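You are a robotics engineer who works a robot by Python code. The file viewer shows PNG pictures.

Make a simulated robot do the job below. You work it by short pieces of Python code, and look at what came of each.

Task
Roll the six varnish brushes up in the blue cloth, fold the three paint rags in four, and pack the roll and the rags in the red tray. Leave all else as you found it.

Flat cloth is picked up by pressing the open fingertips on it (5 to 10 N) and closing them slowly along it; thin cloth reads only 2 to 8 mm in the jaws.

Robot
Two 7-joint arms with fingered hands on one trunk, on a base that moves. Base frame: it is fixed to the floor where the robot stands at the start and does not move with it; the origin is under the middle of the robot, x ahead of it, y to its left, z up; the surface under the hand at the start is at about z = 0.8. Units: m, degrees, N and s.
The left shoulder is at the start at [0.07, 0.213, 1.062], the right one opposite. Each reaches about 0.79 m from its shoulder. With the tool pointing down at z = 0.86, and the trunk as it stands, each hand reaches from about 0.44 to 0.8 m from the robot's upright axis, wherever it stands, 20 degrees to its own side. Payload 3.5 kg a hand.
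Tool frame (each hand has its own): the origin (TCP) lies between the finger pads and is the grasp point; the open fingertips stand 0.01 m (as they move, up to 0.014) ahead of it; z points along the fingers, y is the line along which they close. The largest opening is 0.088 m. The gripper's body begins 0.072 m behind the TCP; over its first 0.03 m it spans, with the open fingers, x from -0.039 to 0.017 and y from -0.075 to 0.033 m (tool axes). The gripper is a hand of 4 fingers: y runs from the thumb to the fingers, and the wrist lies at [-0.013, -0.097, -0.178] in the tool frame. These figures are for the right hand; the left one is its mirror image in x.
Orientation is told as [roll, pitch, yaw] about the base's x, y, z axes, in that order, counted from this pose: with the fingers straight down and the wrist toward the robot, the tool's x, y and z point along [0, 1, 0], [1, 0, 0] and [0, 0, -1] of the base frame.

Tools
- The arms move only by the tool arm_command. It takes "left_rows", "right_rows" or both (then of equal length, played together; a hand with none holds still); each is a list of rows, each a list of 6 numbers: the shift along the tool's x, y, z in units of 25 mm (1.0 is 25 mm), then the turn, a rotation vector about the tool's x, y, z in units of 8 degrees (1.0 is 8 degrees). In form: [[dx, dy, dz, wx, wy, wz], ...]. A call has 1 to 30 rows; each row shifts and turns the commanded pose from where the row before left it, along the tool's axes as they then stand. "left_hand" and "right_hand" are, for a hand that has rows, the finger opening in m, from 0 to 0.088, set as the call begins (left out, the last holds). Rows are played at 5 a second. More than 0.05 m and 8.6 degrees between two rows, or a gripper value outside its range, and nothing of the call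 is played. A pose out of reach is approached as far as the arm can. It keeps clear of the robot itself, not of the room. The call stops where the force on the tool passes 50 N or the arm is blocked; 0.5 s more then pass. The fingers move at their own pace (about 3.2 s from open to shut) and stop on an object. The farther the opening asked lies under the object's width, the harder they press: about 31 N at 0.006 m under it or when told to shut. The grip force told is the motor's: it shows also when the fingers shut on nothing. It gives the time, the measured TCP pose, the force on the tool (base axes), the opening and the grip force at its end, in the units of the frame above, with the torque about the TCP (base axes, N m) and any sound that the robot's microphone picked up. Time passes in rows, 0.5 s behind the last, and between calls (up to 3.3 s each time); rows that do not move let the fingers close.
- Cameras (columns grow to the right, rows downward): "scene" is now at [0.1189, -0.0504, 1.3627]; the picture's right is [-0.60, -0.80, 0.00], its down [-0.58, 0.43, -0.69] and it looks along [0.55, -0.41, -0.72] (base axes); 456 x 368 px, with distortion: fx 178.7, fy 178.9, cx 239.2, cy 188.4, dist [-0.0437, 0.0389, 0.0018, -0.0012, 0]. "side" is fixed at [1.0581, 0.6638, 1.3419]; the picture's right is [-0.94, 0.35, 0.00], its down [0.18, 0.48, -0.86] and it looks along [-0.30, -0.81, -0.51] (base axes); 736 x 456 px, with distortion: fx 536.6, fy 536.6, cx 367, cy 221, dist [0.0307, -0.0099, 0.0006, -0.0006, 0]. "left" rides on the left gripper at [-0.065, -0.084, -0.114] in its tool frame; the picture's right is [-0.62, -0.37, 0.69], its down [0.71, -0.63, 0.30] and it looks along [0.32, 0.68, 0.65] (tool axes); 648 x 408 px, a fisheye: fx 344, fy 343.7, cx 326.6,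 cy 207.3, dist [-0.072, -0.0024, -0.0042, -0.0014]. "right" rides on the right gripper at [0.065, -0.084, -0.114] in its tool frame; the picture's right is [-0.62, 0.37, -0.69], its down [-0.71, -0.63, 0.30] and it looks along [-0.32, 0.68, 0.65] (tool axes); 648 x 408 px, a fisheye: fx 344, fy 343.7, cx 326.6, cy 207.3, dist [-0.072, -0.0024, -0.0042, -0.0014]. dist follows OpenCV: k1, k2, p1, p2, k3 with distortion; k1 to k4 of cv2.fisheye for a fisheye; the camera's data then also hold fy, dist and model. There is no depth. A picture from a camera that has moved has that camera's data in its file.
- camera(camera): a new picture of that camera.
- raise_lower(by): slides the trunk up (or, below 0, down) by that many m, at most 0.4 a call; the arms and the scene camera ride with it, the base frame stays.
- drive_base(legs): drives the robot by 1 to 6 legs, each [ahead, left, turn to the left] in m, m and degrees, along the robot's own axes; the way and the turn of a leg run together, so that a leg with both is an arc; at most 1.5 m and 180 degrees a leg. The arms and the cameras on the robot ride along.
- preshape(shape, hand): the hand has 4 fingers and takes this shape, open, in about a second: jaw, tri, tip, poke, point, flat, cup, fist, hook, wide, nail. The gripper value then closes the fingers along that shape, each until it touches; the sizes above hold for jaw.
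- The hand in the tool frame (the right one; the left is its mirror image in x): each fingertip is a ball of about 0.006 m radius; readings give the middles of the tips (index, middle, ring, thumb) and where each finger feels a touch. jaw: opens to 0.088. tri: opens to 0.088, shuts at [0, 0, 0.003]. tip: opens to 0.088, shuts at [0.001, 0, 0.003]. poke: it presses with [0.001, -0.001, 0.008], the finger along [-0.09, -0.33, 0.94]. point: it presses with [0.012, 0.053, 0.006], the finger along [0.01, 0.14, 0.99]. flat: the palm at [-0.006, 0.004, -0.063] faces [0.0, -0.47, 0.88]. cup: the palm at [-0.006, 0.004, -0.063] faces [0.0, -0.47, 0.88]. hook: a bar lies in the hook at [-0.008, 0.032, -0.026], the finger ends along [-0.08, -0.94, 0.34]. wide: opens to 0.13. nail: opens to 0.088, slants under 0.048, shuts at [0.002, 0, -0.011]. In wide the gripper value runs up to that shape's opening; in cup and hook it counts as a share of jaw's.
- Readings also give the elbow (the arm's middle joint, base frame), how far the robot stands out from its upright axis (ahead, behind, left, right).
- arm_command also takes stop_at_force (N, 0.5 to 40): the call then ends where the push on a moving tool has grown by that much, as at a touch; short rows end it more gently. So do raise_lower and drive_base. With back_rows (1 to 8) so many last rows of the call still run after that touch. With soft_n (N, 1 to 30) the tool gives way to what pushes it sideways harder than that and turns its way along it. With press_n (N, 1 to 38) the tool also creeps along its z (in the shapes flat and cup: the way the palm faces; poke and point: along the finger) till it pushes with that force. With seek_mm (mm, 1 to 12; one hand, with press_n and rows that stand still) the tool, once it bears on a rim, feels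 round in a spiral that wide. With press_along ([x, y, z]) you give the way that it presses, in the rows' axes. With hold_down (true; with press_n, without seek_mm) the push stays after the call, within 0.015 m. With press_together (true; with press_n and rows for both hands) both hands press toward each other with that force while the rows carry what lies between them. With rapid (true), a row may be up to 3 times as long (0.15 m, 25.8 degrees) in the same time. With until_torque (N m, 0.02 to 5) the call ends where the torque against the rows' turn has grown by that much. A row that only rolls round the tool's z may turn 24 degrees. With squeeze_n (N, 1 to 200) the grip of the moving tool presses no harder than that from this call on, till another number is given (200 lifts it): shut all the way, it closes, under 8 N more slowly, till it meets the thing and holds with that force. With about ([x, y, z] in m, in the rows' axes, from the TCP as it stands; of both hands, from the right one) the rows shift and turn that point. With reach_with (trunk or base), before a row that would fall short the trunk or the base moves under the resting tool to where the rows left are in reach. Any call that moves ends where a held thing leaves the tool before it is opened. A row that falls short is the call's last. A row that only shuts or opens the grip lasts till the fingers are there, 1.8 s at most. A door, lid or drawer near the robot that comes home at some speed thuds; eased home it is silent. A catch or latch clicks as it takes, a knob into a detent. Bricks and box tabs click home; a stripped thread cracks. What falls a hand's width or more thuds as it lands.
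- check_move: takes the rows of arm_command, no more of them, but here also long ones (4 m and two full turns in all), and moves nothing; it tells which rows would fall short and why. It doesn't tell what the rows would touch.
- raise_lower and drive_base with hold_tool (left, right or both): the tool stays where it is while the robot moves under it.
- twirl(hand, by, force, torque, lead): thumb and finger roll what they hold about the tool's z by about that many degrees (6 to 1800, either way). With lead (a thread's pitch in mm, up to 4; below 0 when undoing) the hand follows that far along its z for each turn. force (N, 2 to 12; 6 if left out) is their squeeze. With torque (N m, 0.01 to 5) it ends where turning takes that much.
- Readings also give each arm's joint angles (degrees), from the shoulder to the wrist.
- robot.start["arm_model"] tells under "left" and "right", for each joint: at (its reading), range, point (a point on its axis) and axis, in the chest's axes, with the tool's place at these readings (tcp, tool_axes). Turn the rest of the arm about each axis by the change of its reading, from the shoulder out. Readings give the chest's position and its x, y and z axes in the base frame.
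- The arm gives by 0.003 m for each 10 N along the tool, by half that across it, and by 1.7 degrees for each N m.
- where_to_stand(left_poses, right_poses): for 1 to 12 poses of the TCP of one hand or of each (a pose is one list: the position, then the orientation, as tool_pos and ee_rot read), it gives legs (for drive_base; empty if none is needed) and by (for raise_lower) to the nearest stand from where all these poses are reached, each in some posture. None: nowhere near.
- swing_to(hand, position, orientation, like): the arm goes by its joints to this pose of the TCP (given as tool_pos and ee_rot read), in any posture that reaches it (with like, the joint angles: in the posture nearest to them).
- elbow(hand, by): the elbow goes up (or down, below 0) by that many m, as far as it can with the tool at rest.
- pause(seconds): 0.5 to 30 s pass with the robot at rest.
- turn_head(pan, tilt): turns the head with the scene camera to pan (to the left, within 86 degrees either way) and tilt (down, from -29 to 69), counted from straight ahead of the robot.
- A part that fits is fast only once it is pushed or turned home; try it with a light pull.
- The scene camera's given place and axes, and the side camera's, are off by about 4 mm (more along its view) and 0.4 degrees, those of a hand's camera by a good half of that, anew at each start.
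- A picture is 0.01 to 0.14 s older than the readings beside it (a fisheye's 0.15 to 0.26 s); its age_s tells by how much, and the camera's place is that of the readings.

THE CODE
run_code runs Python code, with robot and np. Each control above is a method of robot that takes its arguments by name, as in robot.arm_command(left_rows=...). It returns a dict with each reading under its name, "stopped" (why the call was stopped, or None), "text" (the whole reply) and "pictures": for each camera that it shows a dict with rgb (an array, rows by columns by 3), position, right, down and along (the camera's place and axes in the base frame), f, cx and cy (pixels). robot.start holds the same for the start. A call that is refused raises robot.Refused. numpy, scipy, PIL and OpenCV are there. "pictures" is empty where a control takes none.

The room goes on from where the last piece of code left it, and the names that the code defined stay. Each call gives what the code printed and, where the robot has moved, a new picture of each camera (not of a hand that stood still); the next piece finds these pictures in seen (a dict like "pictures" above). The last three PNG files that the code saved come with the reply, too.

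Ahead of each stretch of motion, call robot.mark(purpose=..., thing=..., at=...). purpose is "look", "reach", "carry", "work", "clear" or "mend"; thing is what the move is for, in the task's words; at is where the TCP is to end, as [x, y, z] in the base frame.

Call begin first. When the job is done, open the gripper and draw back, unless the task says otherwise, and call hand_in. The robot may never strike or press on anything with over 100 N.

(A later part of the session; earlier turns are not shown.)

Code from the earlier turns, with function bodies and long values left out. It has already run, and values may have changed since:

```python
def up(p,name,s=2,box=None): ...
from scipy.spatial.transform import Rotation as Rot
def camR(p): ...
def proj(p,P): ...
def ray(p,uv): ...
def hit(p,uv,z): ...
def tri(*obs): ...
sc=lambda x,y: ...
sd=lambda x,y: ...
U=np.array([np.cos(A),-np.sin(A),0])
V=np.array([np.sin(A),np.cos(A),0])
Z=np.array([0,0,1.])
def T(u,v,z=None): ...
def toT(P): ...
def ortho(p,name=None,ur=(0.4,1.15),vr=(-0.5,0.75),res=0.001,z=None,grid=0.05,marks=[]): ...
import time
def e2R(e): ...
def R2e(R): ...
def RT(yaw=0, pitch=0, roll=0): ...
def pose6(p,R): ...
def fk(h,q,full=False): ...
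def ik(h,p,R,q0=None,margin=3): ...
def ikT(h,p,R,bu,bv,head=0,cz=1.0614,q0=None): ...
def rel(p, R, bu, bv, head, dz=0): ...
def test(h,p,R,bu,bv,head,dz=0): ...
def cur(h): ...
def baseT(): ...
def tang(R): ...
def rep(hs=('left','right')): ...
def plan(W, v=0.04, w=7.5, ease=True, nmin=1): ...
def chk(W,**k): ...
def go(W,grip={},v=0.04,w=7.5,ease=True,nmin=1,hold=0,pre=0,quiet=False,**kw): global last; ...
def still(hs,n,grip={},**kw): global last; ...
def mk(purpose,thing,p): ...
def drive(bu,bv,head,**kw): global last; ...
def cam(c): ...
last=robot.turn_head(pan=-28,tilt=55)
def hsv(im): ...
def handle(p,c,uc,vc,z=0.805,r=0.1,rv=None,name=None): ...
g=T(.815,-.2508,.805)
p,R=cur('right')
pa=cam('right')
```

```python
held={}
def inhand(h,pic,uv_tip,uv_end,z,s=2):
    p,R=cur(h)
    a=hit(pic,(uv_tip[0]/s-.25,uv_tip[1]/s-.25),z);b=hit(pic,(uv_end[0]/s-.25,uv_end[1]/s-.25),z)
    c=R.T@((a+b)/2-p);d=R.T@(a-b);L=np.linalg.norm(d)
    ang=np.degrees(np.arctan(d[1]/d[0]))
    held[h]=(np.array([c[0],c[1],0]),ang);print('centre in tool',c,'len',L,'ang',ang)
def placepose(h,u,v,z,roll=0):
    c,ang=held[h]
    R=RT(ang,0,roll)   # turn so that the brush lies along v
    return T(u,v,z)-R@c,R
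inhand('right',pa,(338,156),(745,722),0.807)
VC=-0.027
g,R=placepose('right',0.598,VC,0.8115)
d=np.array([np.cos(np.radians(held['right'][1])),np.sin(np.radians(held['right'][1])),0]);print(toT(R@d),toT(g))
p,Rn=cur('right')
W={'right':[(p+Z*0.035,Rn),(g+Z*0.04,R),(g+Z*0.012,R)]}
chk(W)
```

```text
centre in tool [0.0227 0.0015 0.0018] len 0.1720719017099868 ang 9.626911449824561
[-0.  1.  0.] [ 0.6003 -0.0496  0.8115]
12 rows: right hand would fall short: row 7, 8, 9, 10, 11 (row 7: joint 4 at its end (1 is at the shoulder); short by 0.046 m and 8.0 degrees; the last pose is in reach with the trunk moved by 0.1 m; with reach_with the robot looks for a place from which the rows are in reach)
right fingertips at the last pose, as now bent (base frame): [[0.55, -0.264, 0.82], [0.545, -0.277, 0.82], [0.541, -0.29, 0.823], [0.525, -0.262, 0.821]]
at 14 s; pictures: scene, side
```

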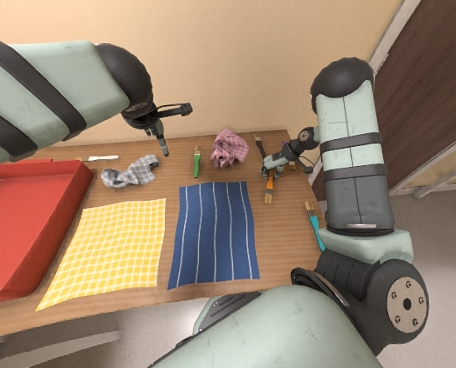

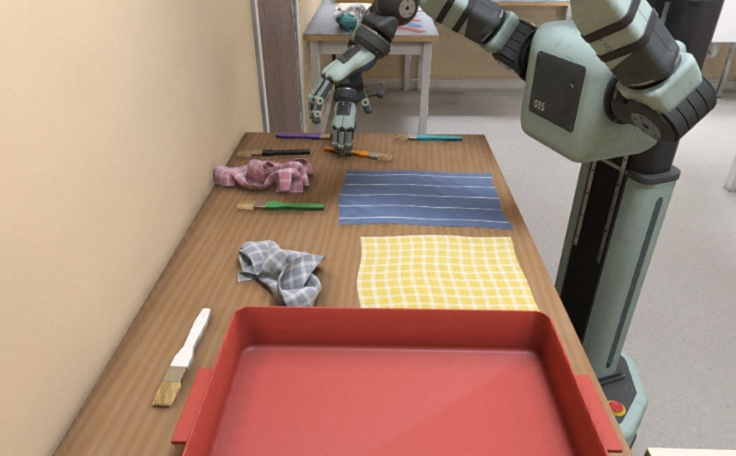

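```python
mk('carry','orange varnish brush',g)
last=robot.raise_lower(by=0.09);rep(['right'])
W={'right':[(T(.70,-0.07,.86),RT(30)),(g+Z*0.035,R),(g+Z*0.012,R)]}
chk(W)
```

```text
R t 15.8 uvz [ 0.8153 -0.2489  0.8979] ypr [82.  -0.1  0.1] F [-0.2, -0.1, -0.3] gap 0.0082 grip 12.0 q [125, 18, -42, 98, -67, -19, -71] {'right_touch': [[0.0047, 0.0057, 0.0033], [-0.0086, 0.0027, 0.0033], [-0.0226, 0.0025, -0.0007], [0.0004, -0.0122, 0.003]]}
11 rows: every row is in reach
right fingertips at the last pose, as now bent (base frame): [[0.549, -0.263, 0.821], [0.545, -0.276, 0.821], [0.541, -0.289, 0.824], [0.525, -0.262, 0.821]]
at 16 s; pictures: scene, right, left, side
```

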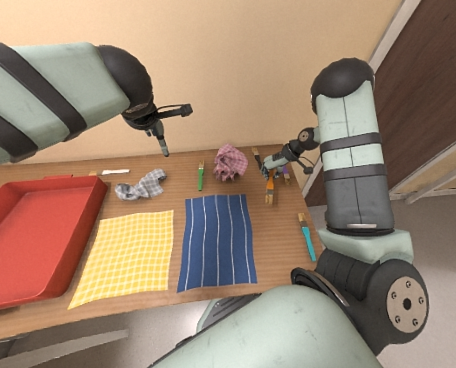

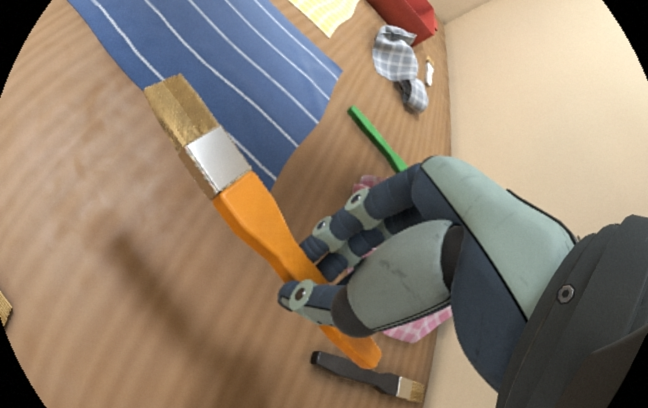

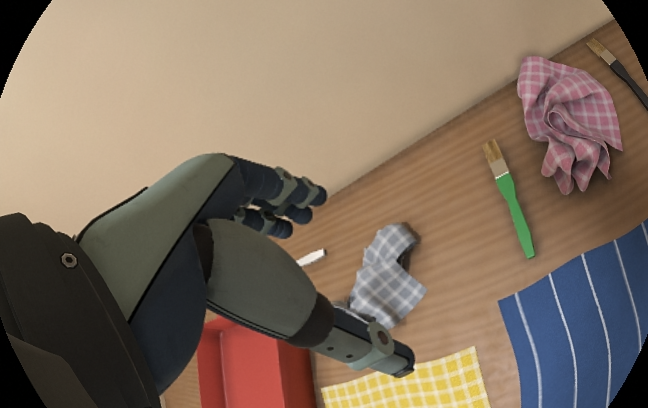

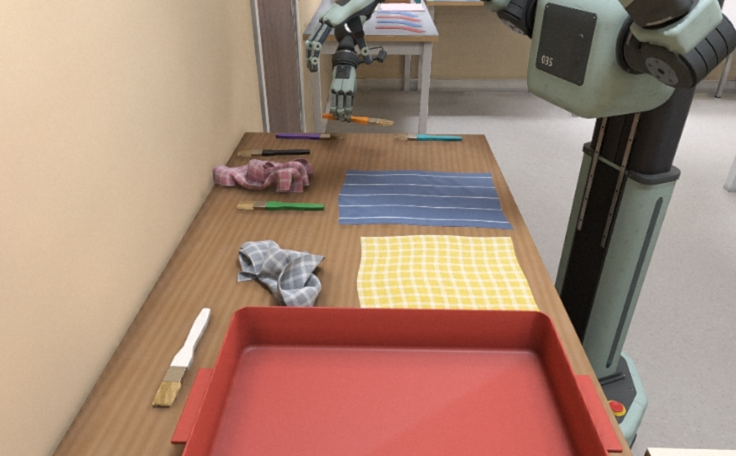

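```python
t0=time.time()
g[2]=0.8125
go({'right':[(T(.70,-0.07,.86),RT(30)),(g+Z*0.03,R),(g,R)]},v=[0.04,0.035,0.012])
mk('clear','orange varnish brush',g+Z*0.05)
go({'right':[(g+Z*0.05,R)]},grip={'right':0.03},pre=3,v=0.02)
print(time.time()-t0)
pa=cam('right');ortho(pa,'a.png',ur=(0.45,0.85),vr=(-0.2,0.2),res=0.0005,z=0.807)
```

```text
R t 20.6 uvz [ 0.5997 -0.0488  0.8132] ypr [9.8 0.1 0.2] F [0.1, 0.1, 0.0] gap 0.0076 grip 11.9 q [108, -22, 44, 138, 80, 33, 84] {'right_touch': [[0.0056, 0.0054, 0.0045], [-0.0094, 0.0027, 0.0031], [-0.0227, 0.0023, 0.0008], [-0.0005, -0.0122, 0.0028]]}
R t 24.1 uvz [ 0.6007 -0.0489  0.856 ] ypr [ 9.6 -0.1 -0.2] F [0.0, -0.2, 0.0] gap 0.0264 grip 0.1 q [114, -16, 54, 144, 83, 26, 82] {}
17.277467966079712
at 24 s; pictures: scene, right, side, a.png
```

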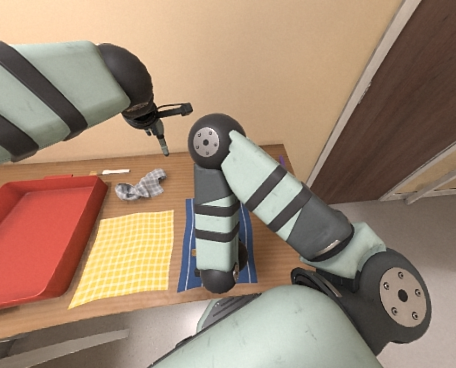

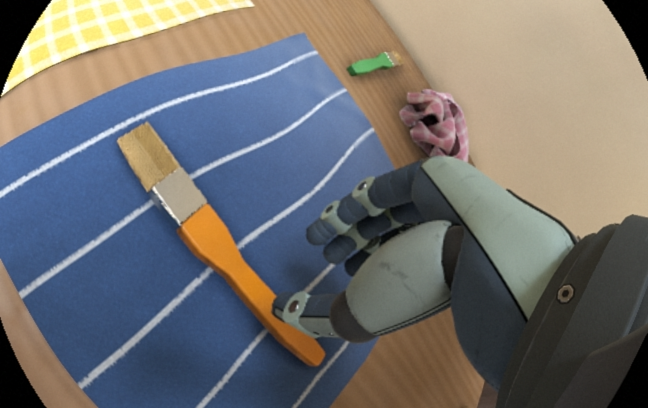

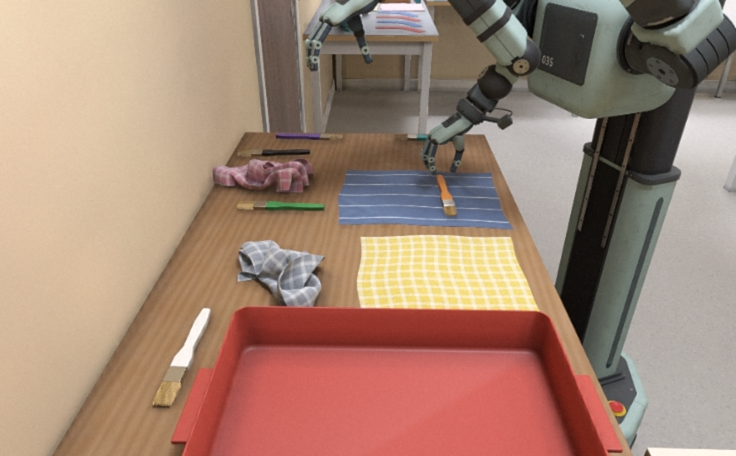

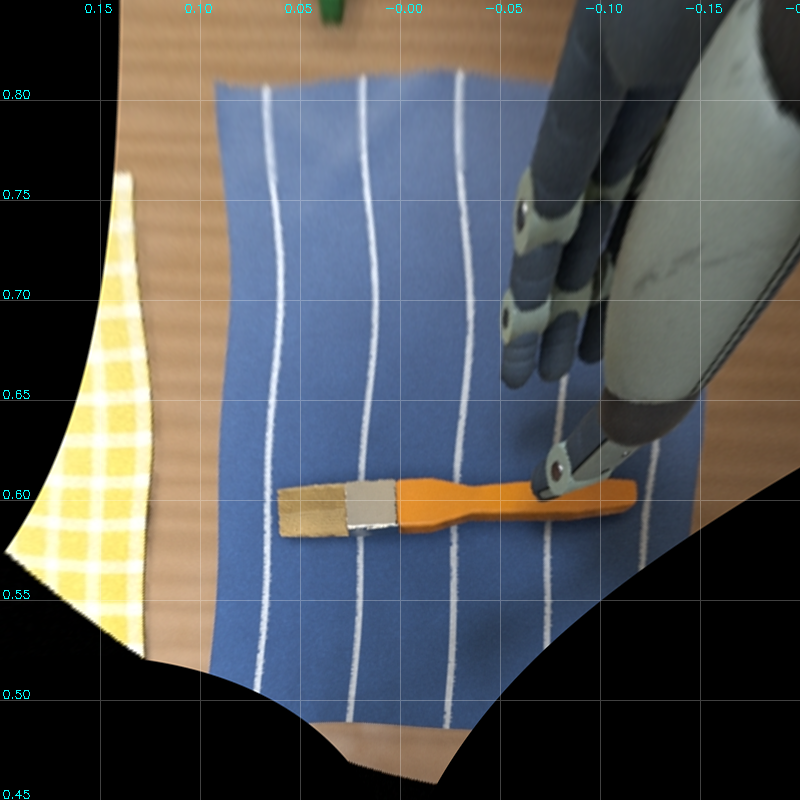

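```python
g=T(.578,-.3535,.809);R=RT(86.4)
W={'right':[(T(.64,-.2,.86),RT(45)),(g+Z*0.04,R),(g+Z*0.014,R)]}
chk(W)
```

```text
12 rows: right hand would fall short: row 1, 2, 3, 4, 5, 6, 7, 8, 9, 10, 11 (row 1: joint 4, 5 at its end (1 is at the shoulder); short by 0.025 m and 5.0 degrees; another posture of the arm reaches the last pose; with reach_with the robot looks for a place from which the rows are in reach)
right fingertips at the last pose, as now bent (base frame): [[0.412, -0.519, 0.819], [0.425, -0.525, 0.819], [0.438, -0.53, 0.822], [0.398, -0.56, 0.82]]
at 24 s; pictures: scene, side
```

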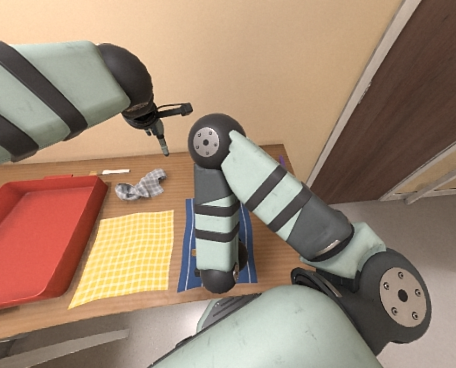

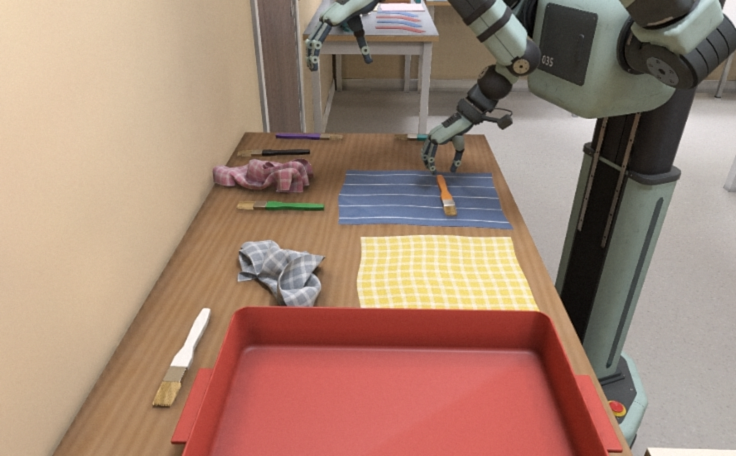

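```python
for W in [{'right':[(T(.70,-.08,.855),RT(30)),(T(.68,-.25,.85),RT(65)),(g+Z*0.035,R),(g+Z*0.014,R)]},
          {'right':[(T(.73,-.10,.855),RT(35)),(T(.70,-.28,.85),RT(80)),(g+Z*0.035,R),(g+Z*0.014,R)]}]:
    chk(W)
```

```text
14 rows: every row is in reach
right fingertips at the last pose, as now bent (base frame): [[0.412, -0.519, 0.819], [0.425, -0.525, 0.819], [0.438, -0.53, 0.822], [0.398, -0.56, 0.82]]
16 rows: every row is in reach
right fingertips at the last pose, as now bent (base frame): [[0.412, -0.519, 0.819], [0.425, -0.525, 0.819], [0.438, -0.53, 0.822], [0.398, -0.56, 0.82]]
at 24 s; pictures: scene, side
```

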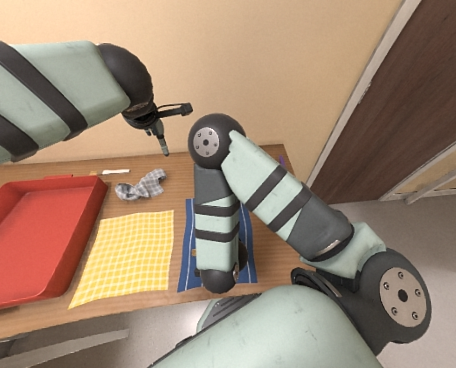

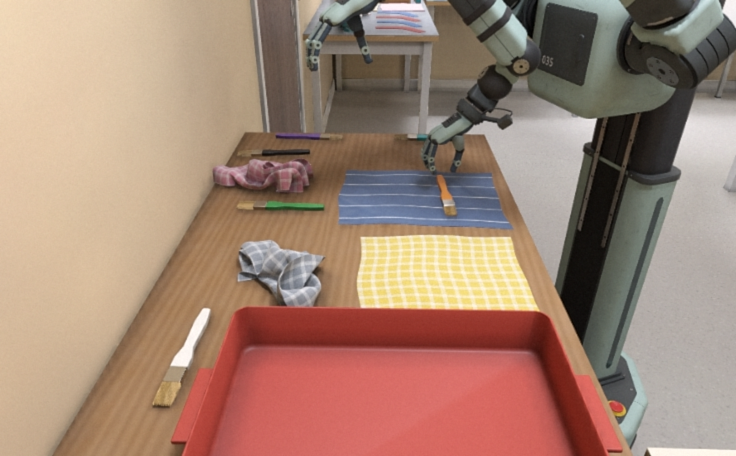

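```python
mk('reach','teal varnish brush',g)
go({'right':[(T(.70,-.08,.855),RT(30)),(T(.68,-.25,.85),RT(65)),(g+Z*0.035,R),(g+Z*0.016,R)]},grip={'right':0.04})
pa=cam('right');handle(pa,'teal',0.57,-0.358,z=0.805)
ortho(pa,'a.png',ur=(0.47,0.73),vr=(-0.44,-0.27),res=0.0004,z=0.806,grid=0.02,marks=[toT(g)[:2]])
```

```text
R t 27.9 uvz [ 0.5773 -0.3534  0.8253] ypr [86.3  0.2 -0.1] F [-0.2, -0.4, -0.1] gap 0.0356 grip 0.1 q [103, 128, 65, 131, 66, -17, -151] {}
teal ends [ 0.5177 -0.3444] [ 0.6108 -0.3479] len 0.093 ang -2.2
at 28 s; pictures: scene, right, side, a.png
```

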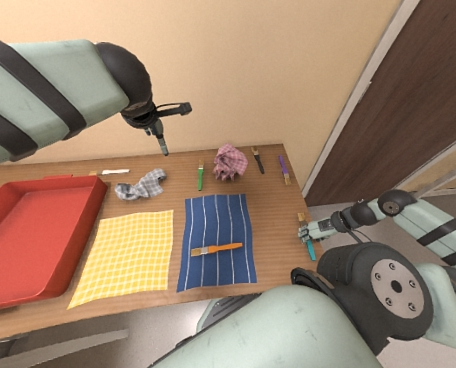

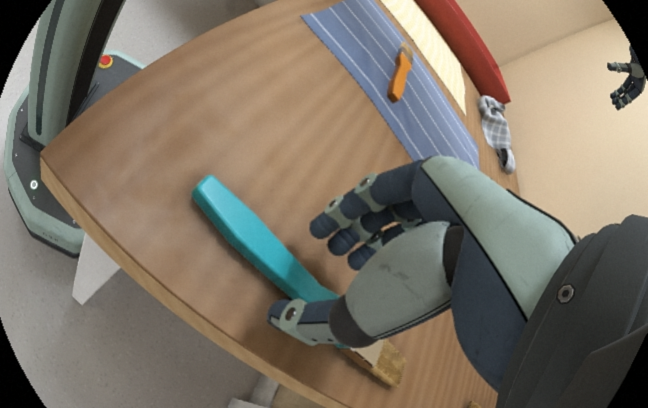

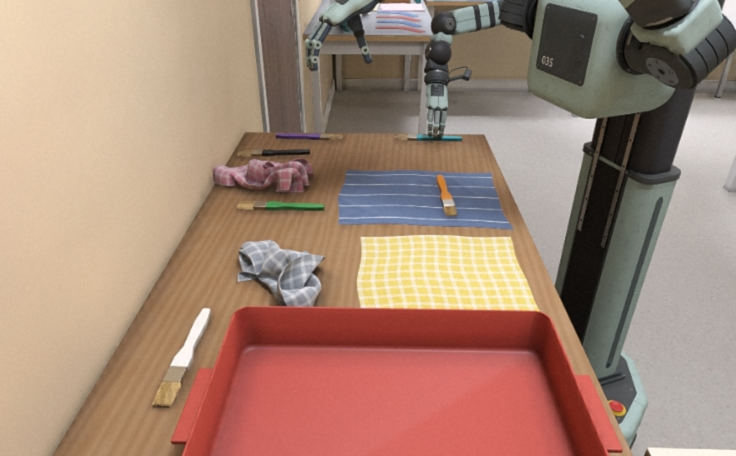

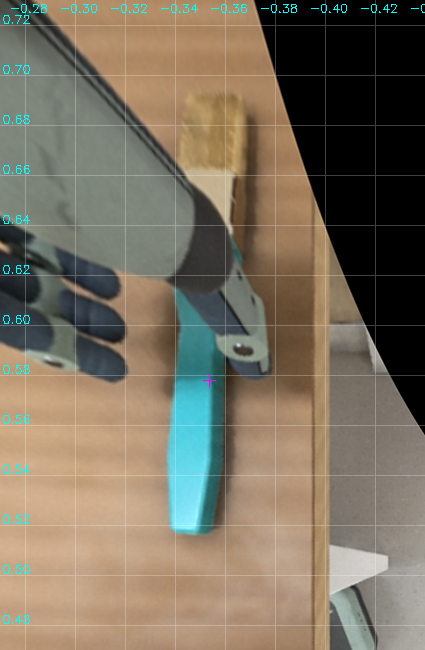

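```python
g=T(.575,-.3495,.8095)
go({'right':[(g,R)]},v=0.006,stop_at_force=4)
still(['right'],5,grip={'right':0.0},squeeze_n=12)
print(last['right_fingertips'])
pa=cam('right');up(pa,'a.png',2)
```

```text
R t 29.0 uvz [ 0.5747 -0.3495  0.8096] ypr [86.3 -0.2  0. ] F [0.2, -0.6, 0.9] gap 0.0356 grip 0.0 q [103, 128, 60, 130, 63, -14, -152] {'right_touch': [[0.0079, 0.0269, 0.0097], None, None, None]}
R t 31.3 uvz [ 0.5749 -0.3495  0.8098] ypr [86.3 -0.3 -0. ] F [0.4, -0.3, 1.2] gap 0.0084 grip 12.2 q [103, 128, 60, 130, 63, -14, -152] {'right_touch': [[0.0062, 0.0077, 0.0042], [-0.0084, 0.0045, 0.0029], [-0.0246, 0.0051, 0.0016], [0.0015, -0.0103, 0.003]]}
[[0.0068, 0.0099, 0.0039], [-0.009, 0.0098, 0.0028], [-0.0226, 0.009, -0.0001], [0.0007, -0.0144, 0.0024]]
at 31 s; pictures: scene, right, side, a.png
```

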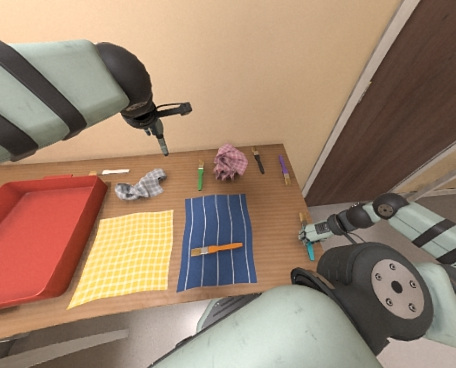

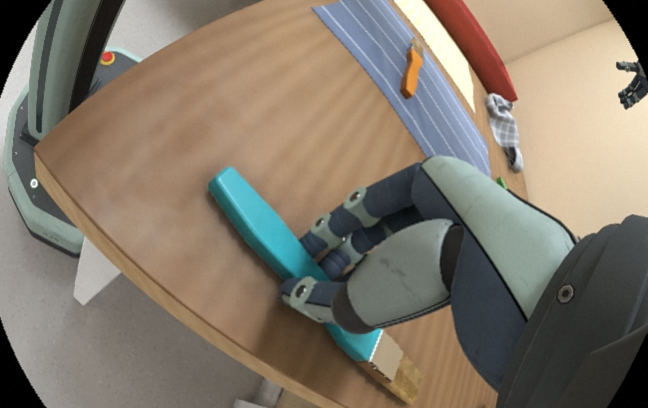

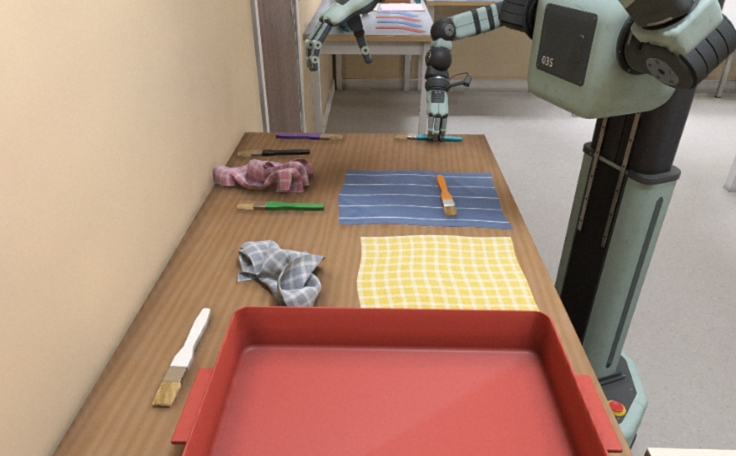

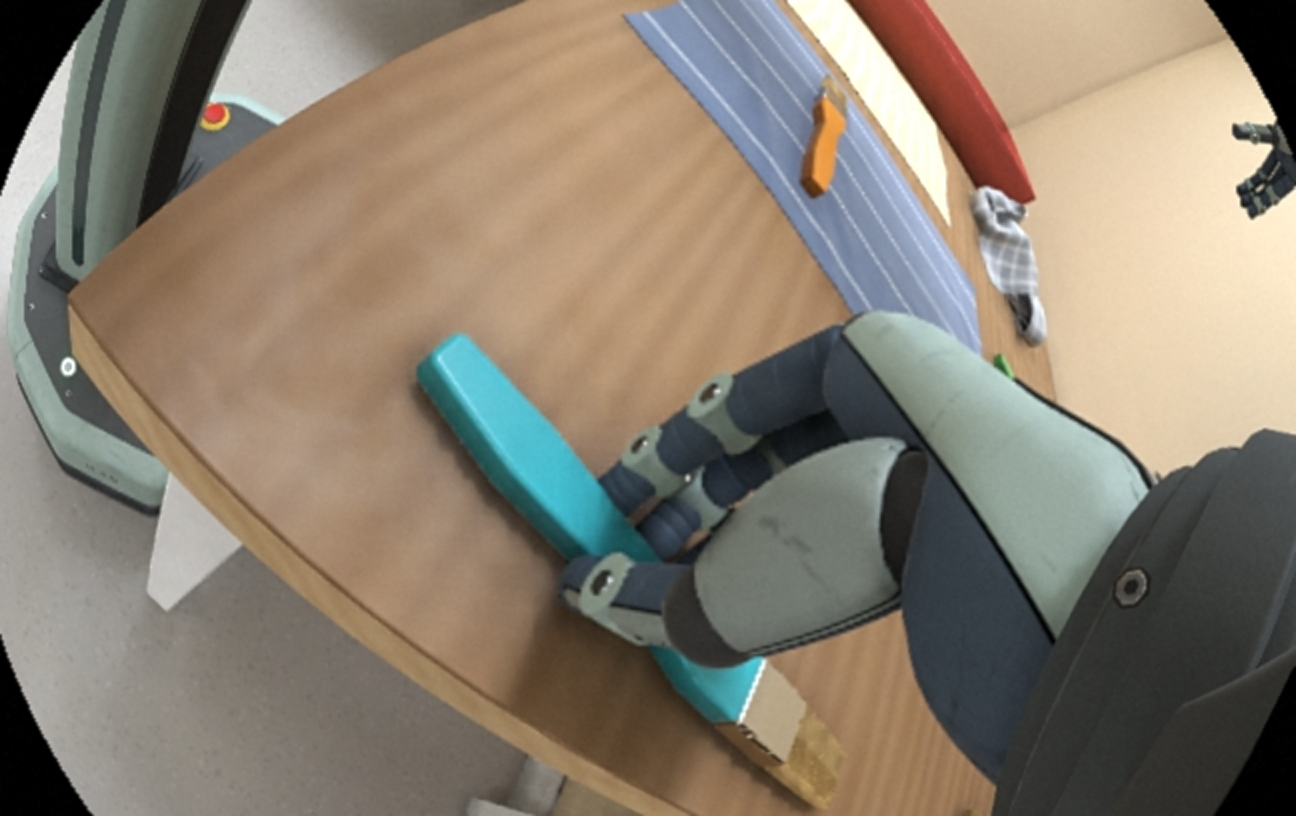

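```python
inhand('right',pa,(836,780),(448,345),0.8085)
g,R=placepose('right',0.632,VC,0.8135);print(toT(g))
p,Rn=cur('right')
W={'right':[(p+Z*0.03,Rn),(T(.68,-.25,.85),RT(65)),(T(.69,-.07,.85),RT(25)),(g+Z*0.03,R),(g+Z*0.014,R)]}
rows=plan(W);r=robot.check_move(right_rows=rows['right']);print(r['text'])
if 'every row' in r['text']:
    mk('carry','teal varnish brush',g)
    go(W)
    pa=cam('right');ortho(pa,'a.png',ur=(0.52,0.72),vr=(-0.16,0.12),res=0.0003,z=0.811,grid=0.02)
```

```text
centre in tool [-0.0282 -0.0027  0.0013] len 0.17043803981791852 ang 4.429043095967409
[0.6325 0.0013 0.8135]
every row is in reach
right fingertips at the last pose, as now bent (base frame): [[0.6, -0.228, 0.824], [0.595, -0.243, 0.825], [0.591, -0.255, 0.828], [0.576, -0.226, 0.825]]
R t 35.3 uvz [0.6333 0.0012 0.8279] ypr [ 4.6  0.3 -0.2] F [0.0, 0.0, -0.2] gap 0.008 grip 11.7 q [113, -17, 50, 126, 74, 23, 68] {'right_touch': [[0.0063, 0.0071, 0.0036], [-0.0092, 0.0048, 0.0023], [-0.0233, 0.0055, 0.0026], [-0.0004, -0.0103, 0.0036]]}
at 35 s; pictures: scene, right, side, a.png
```

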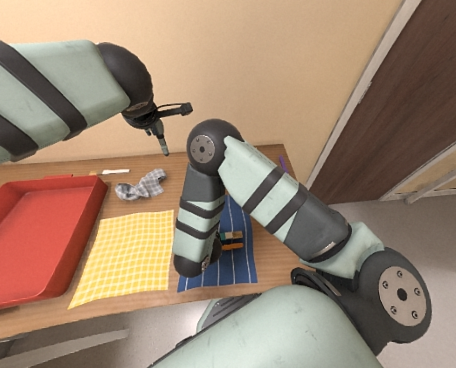

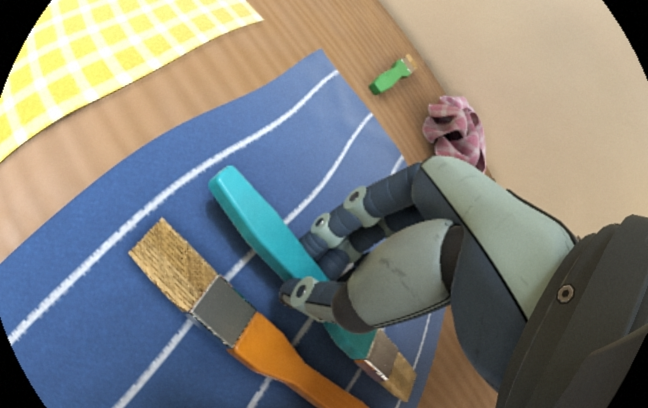

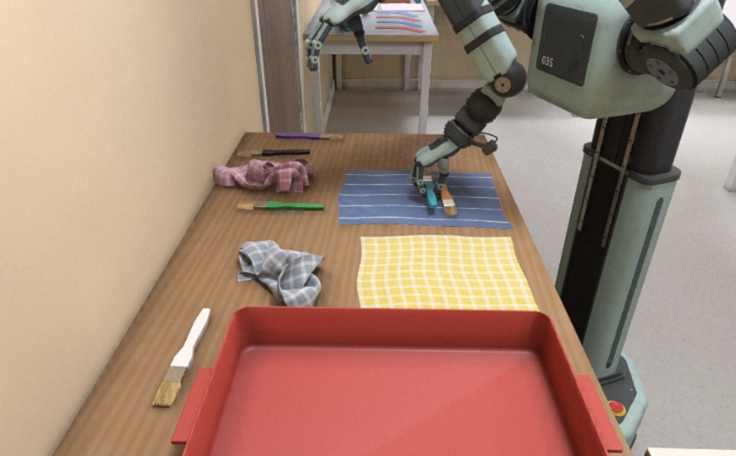

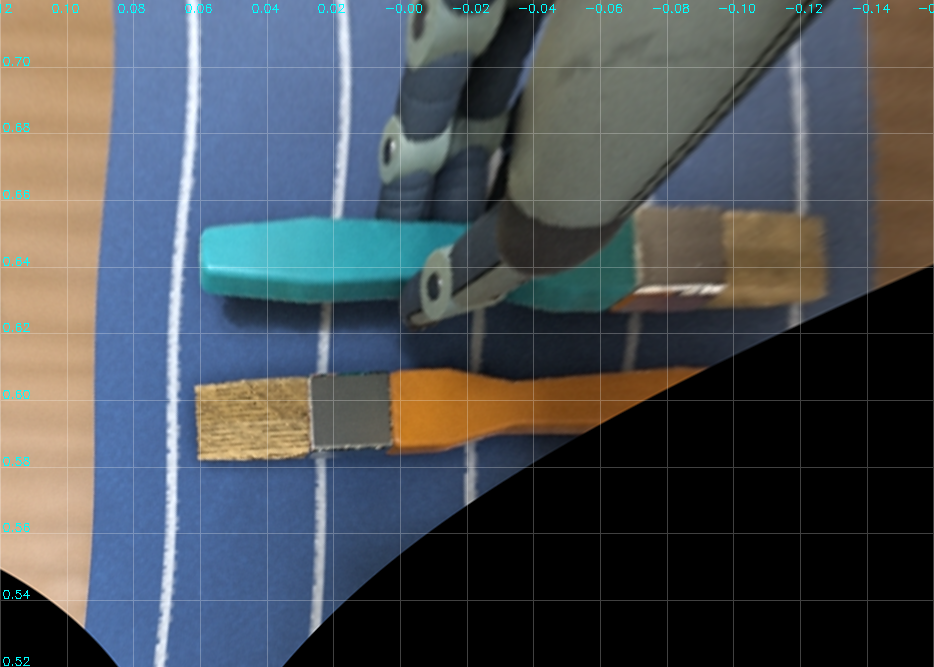

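```python
go({'right':[(g,R)]},v=0.006,stop_at_force=3)
mk('clear','teal varnish brush',g+Z*0.04)
p,R=cur('right')
go({'right':[(p+U*0.003,R),(p+U*0.004+Z*0.04,R)]},grip={'right':0.022},pre=2,v=[0.0015,0.02],ease=False)
pa=cam('right');ortho(pa,'a.png',ur=(0.52,0.72),vr=(-0.16,0.12),res=0.0003,z=0.811,grid=0.02)
def RTt(yaw,tilt): return RT(yaw,0,tilt)
for nm,g,yaw in [('purple',T(.95,-.357,.81),88.5),('black',T(.965,-.25,.81),95),('green',T(.91,.038,.81),88)]:
    for tl in (8,15,22):
        R=RT(yaw,0,-tl)
        rows=plan({'right':[(T(.78,-.1,.87),RT(45)),(g+Z*0.04,R),(g,R)]})
        print(nm,tl,robot.check_move(right_rows=rows['right'])['text'].split('\n')[0][:330])
```

```text
R t 36.4 uvz [0.6323 0.0014 0.8136] ypr [ 4.1 -0.2  0.3] F [-0.2, -0.1, 0.0] gap 0.008 grip 11.9 q [110, -18, 48, 124, 73, 25, 68] {'right_touch': [[0.0058, 0.0069, 0.0039], [-0.0092, 0.005, 0.0029], [-0.0221, 0.0051, 0.0009], [-0.0005, -0.0097, 0.0029]]}
R t 39.1 uvz [0.6356 0.0012 0.8537] ypr [ 4.1 -0.2  0.4] F [-0.4, -0.1, -0.2] gap 0.0228 grip 0.1 q [118, -14, 53, 129, 73, 20, 67] {}
purple 8 every row is in reach
purple 15 every row is in reach
purple 22 every row is in reach
black 8 every row is in reach
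black 15 every row is in reach
black 22 every row is in reach
green 8 every row is in reach
green 15 every row is in reach
green 22 every row is in reach
at 39 s; pictures: scene, right, side, a.png
```

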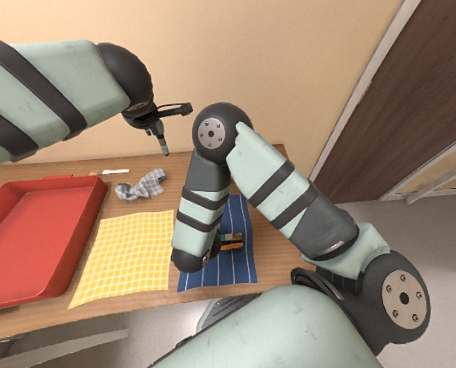

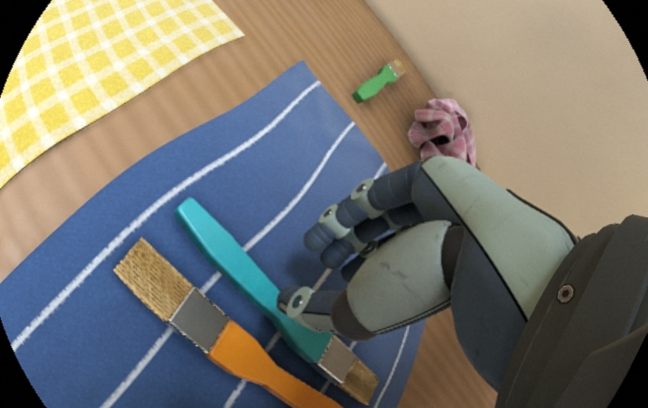

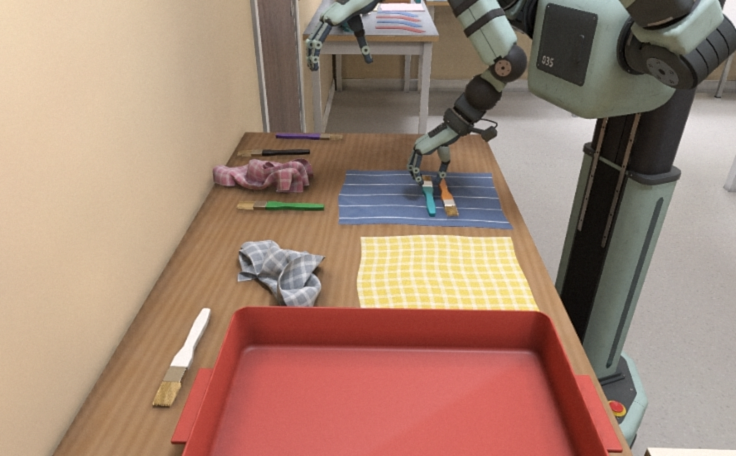

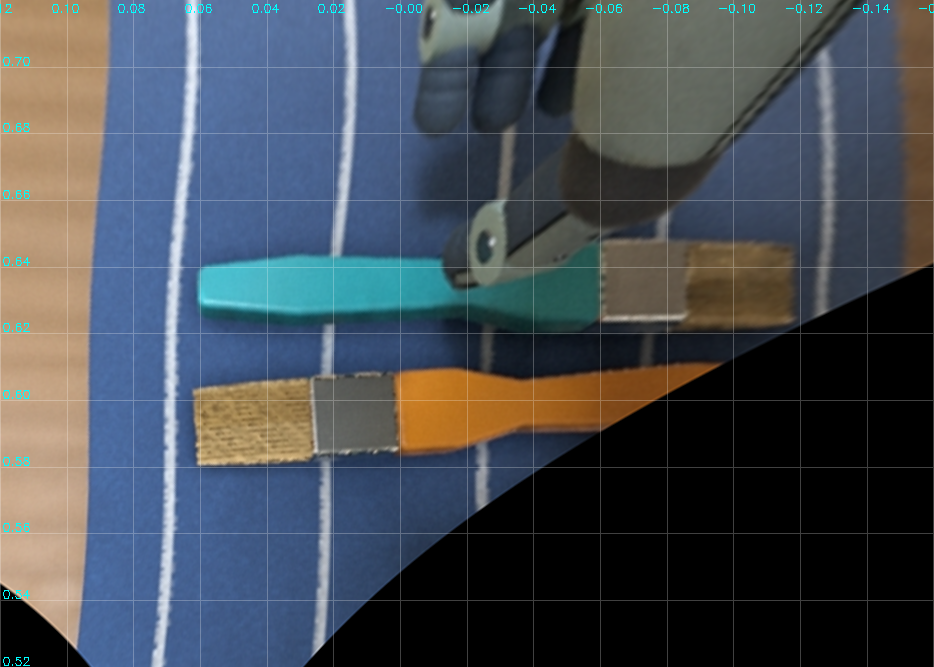

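```python
g=T(.947,-.354,.8105);R=RT(88.5,0,-8)
mk('reach','purple varnish brush',g)
go({'right':[(T(.78,-.14,.87),RT(45,0,-4)),(g+Z*0.04,R),(g+Z*0.016,R)]},grip={'right':0.04})
pa=cam('right');handle(pa,'purple',0.96,-0.358,z=0.808)
ortho(pa,'a.png',ur=(0.82,1.05),vr=(-0.44,-0.22),res=0.0004,z=0.809,grid=0.02,marks=[toT(g)[:2]])
print(last['chest position'])
```

```text
R t 43.6 uvz [ 0.9485 -0.3534  0.827 ] ypr [88.5 -0.  -7.9] F [-0.1, -0.1, -0.1] gap 0.0388 grip 0.3 q [97, 54, 29, 46, -4, -60, -115] {}
purple ends [ 0.8969 -0.3526] [ 0.9786 -0.3517] len 0.082 ang 0.7
[0.2249, -0.1864, 1.1506]
at 44 s; pictures: scene, right, side, a.png
```

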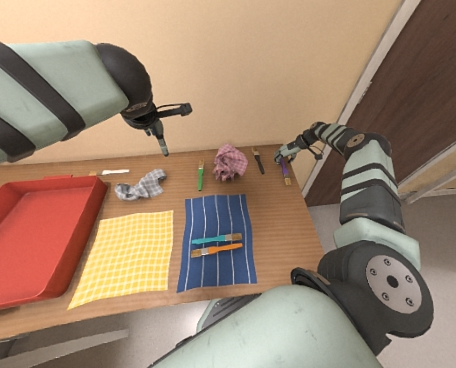

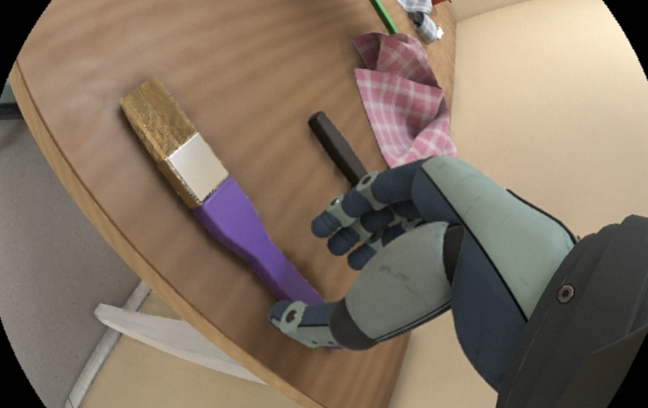

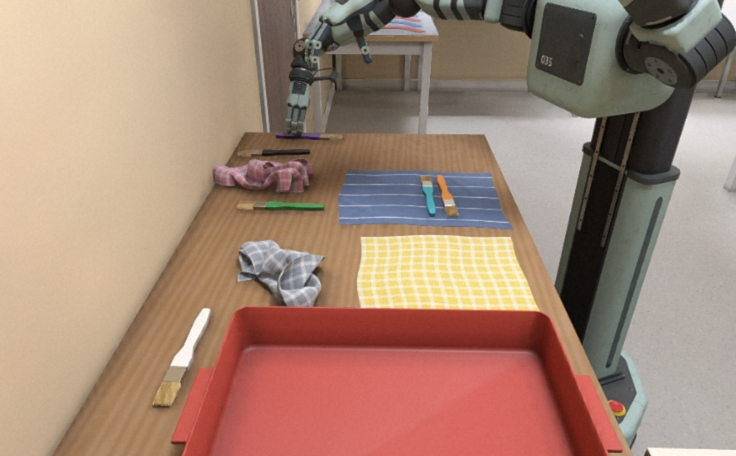

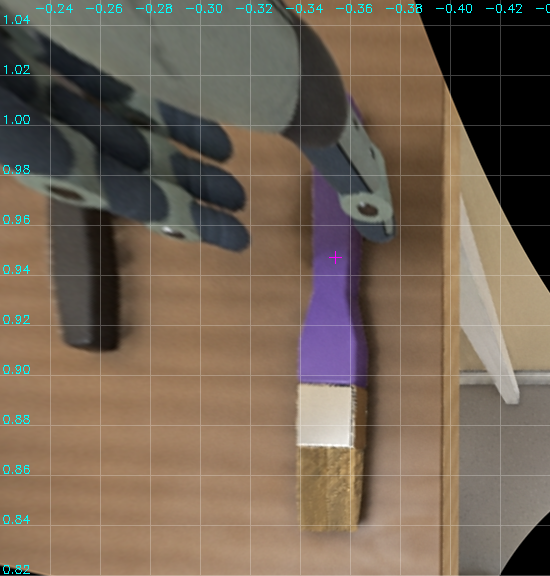

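```python
g=T(.945,-.352,.8100);R=RT(88.5,0,-3)
go({'right':[(g,R)]},v=0.006,stop_at_force=4)
still(['right'],5,grip={'right':0.0},squeeze_n=12)
print(last['right_fingertips'])
pa=cam('right');up(pa,'a.png',2)
```

```text
R t 45.3 uvz [ 0.945  -0.3524  0.8099] ypr [88.5  0.2 -3.3] F [-0.1, -0.1, -0.1] gap 0.0388 grip 0.0 q [87, 51, 35, 34, -4, -68, -112] {}
R t 48.1 uvz [ 0.9442 -0.3522  0.8093] ypr [88.5  0.2 -3.3] F [0.0, -0.1, -0.1] gap 0.0102 grip 12.0 q [87, 51, 35, 35, -4, -68, -112] {'right_touch': [[0.0047, 0.0076, 0.0029], [-0.0091, 0.0054, 0.0029], [-0.0219, 0.0047, 0.0015], [0.0002, -0.0089, 0.0028]]}
[[0.003, 0.0094, 0.0029], [-0.0106, 0.0103, 0.0035], [-0.0232, 0.0102, 0.0], [0.0013, -0.0123, 0.0022]]
at 48 s; pictures: scene, right, side, a.png
```

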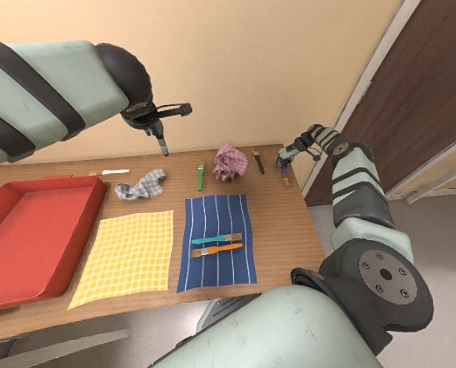

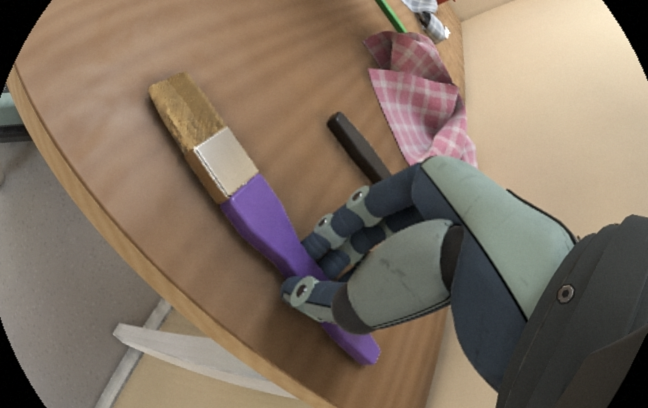

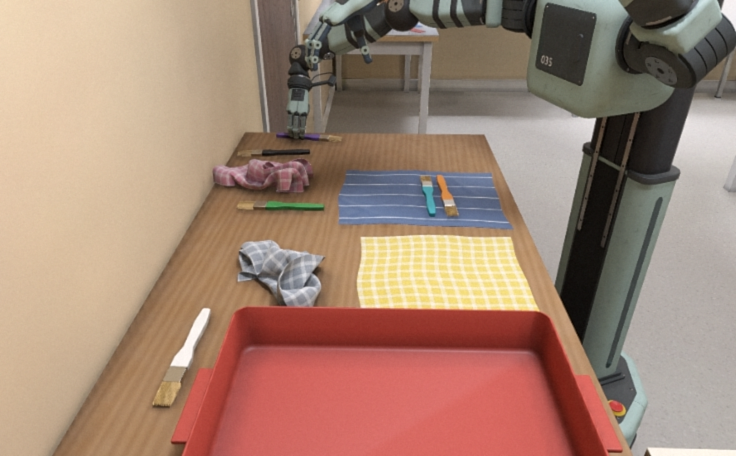

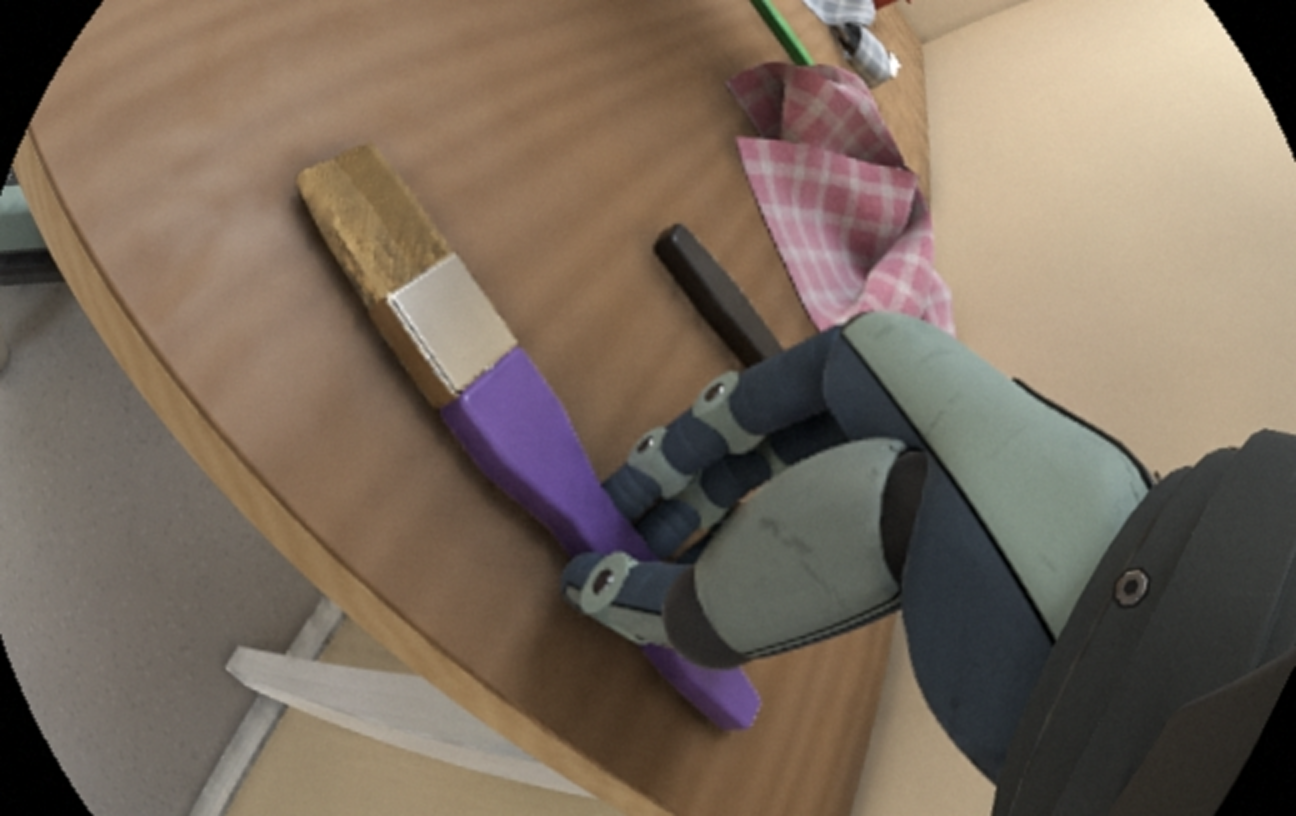

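```python
def inhand(h,pic,uv_tip,uv_end,z,s=2):
    p,R=cur(h)
    a=hit(pic,(uv_tip[0]/s-.25,uv_tip[1]/s-.25),z);b=hit(pic,(uv_end[0]/s-.25,uv_end[1]/s-.25),z)
    held[h]=(p,R,(a+b)/2,a-b);print('centre',toT((a+b)/2),'len',np.linalg.norm(a-b),'dir',np.degrees(np.arctan2((a-b)@V,(a-b)@U)))
def placepose(h,u,v,dz,headdir):
    p,R,c,d=held[h]
    Q=Rot.from_euler('z',headdir-np.degrees(np.arctan2(d@V,d@U)),degrees=True).as_matrix()
    q=T(u,v,c[2]+dz)+Q@(p-c)
    return q,Q@R
inhand('right',pa,(336,158),(748,706),0.8085)
g,R=placepose('right',0.598,-0.028,0.0135,91.5);print(toT(g),tang(R))
p,Rn=cur('right')
W={'right':[(p+Z*0.035-U*0.01,Rn),(T(.74,-.11,.87),RT(40)),(g+Z*0.025,R),(g+Z*0.008,R)]}
def trygo(W,purpose,thing,**kw):
    rows=plan(W,kw.get('v',0.04),kw.get('w',7.5));r=robot.check_move(**{h+'_rows':x[:30] for h,x in rows.items()})
    if 'fall short' in r['text'] or 'every row' not in r['text']:
        print('NOT MOVED:',r['text']);return False
    mk(purpose,thing,list(W.values())[0][-1][0]);go(W,**kw);return True
if trygo(W,'carry','purple varnish brush'):
    pa=cam('right');ortho(pa,'a.png',ur=(0.52,0.72),vr=(-0.16,0.12),res=0.0003,z=0.8085+0.0135+0.008,grid=0.02)
```

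```text
centre [ 0.9242 -0.3503  0.8085] len 0.1695477238864309 dir 173.2620697987543
[ 0.5991 -0.048   0.8228] [ 6.7379  0.2    -3.3   ]
R t 52.8 uvz [ 0.5997 -0.0483  0.8297] ypr [ 7.  -0.1 -3.5] F [-0.3, 0.3, -0.4] gap 0.0092 grip 12.2 q [110, -20, 50, 138, 82, 24, 81] {'right_touch': [[0.0038, 0.0064, 0.0022], [-0.0084, 0.0049, 0.0023], [-0.0228, 0.0051, 0.002], [-0.0007, -0.01, 0.0026]]}
at 53 s; pictures: scene, right, side, a.png
```

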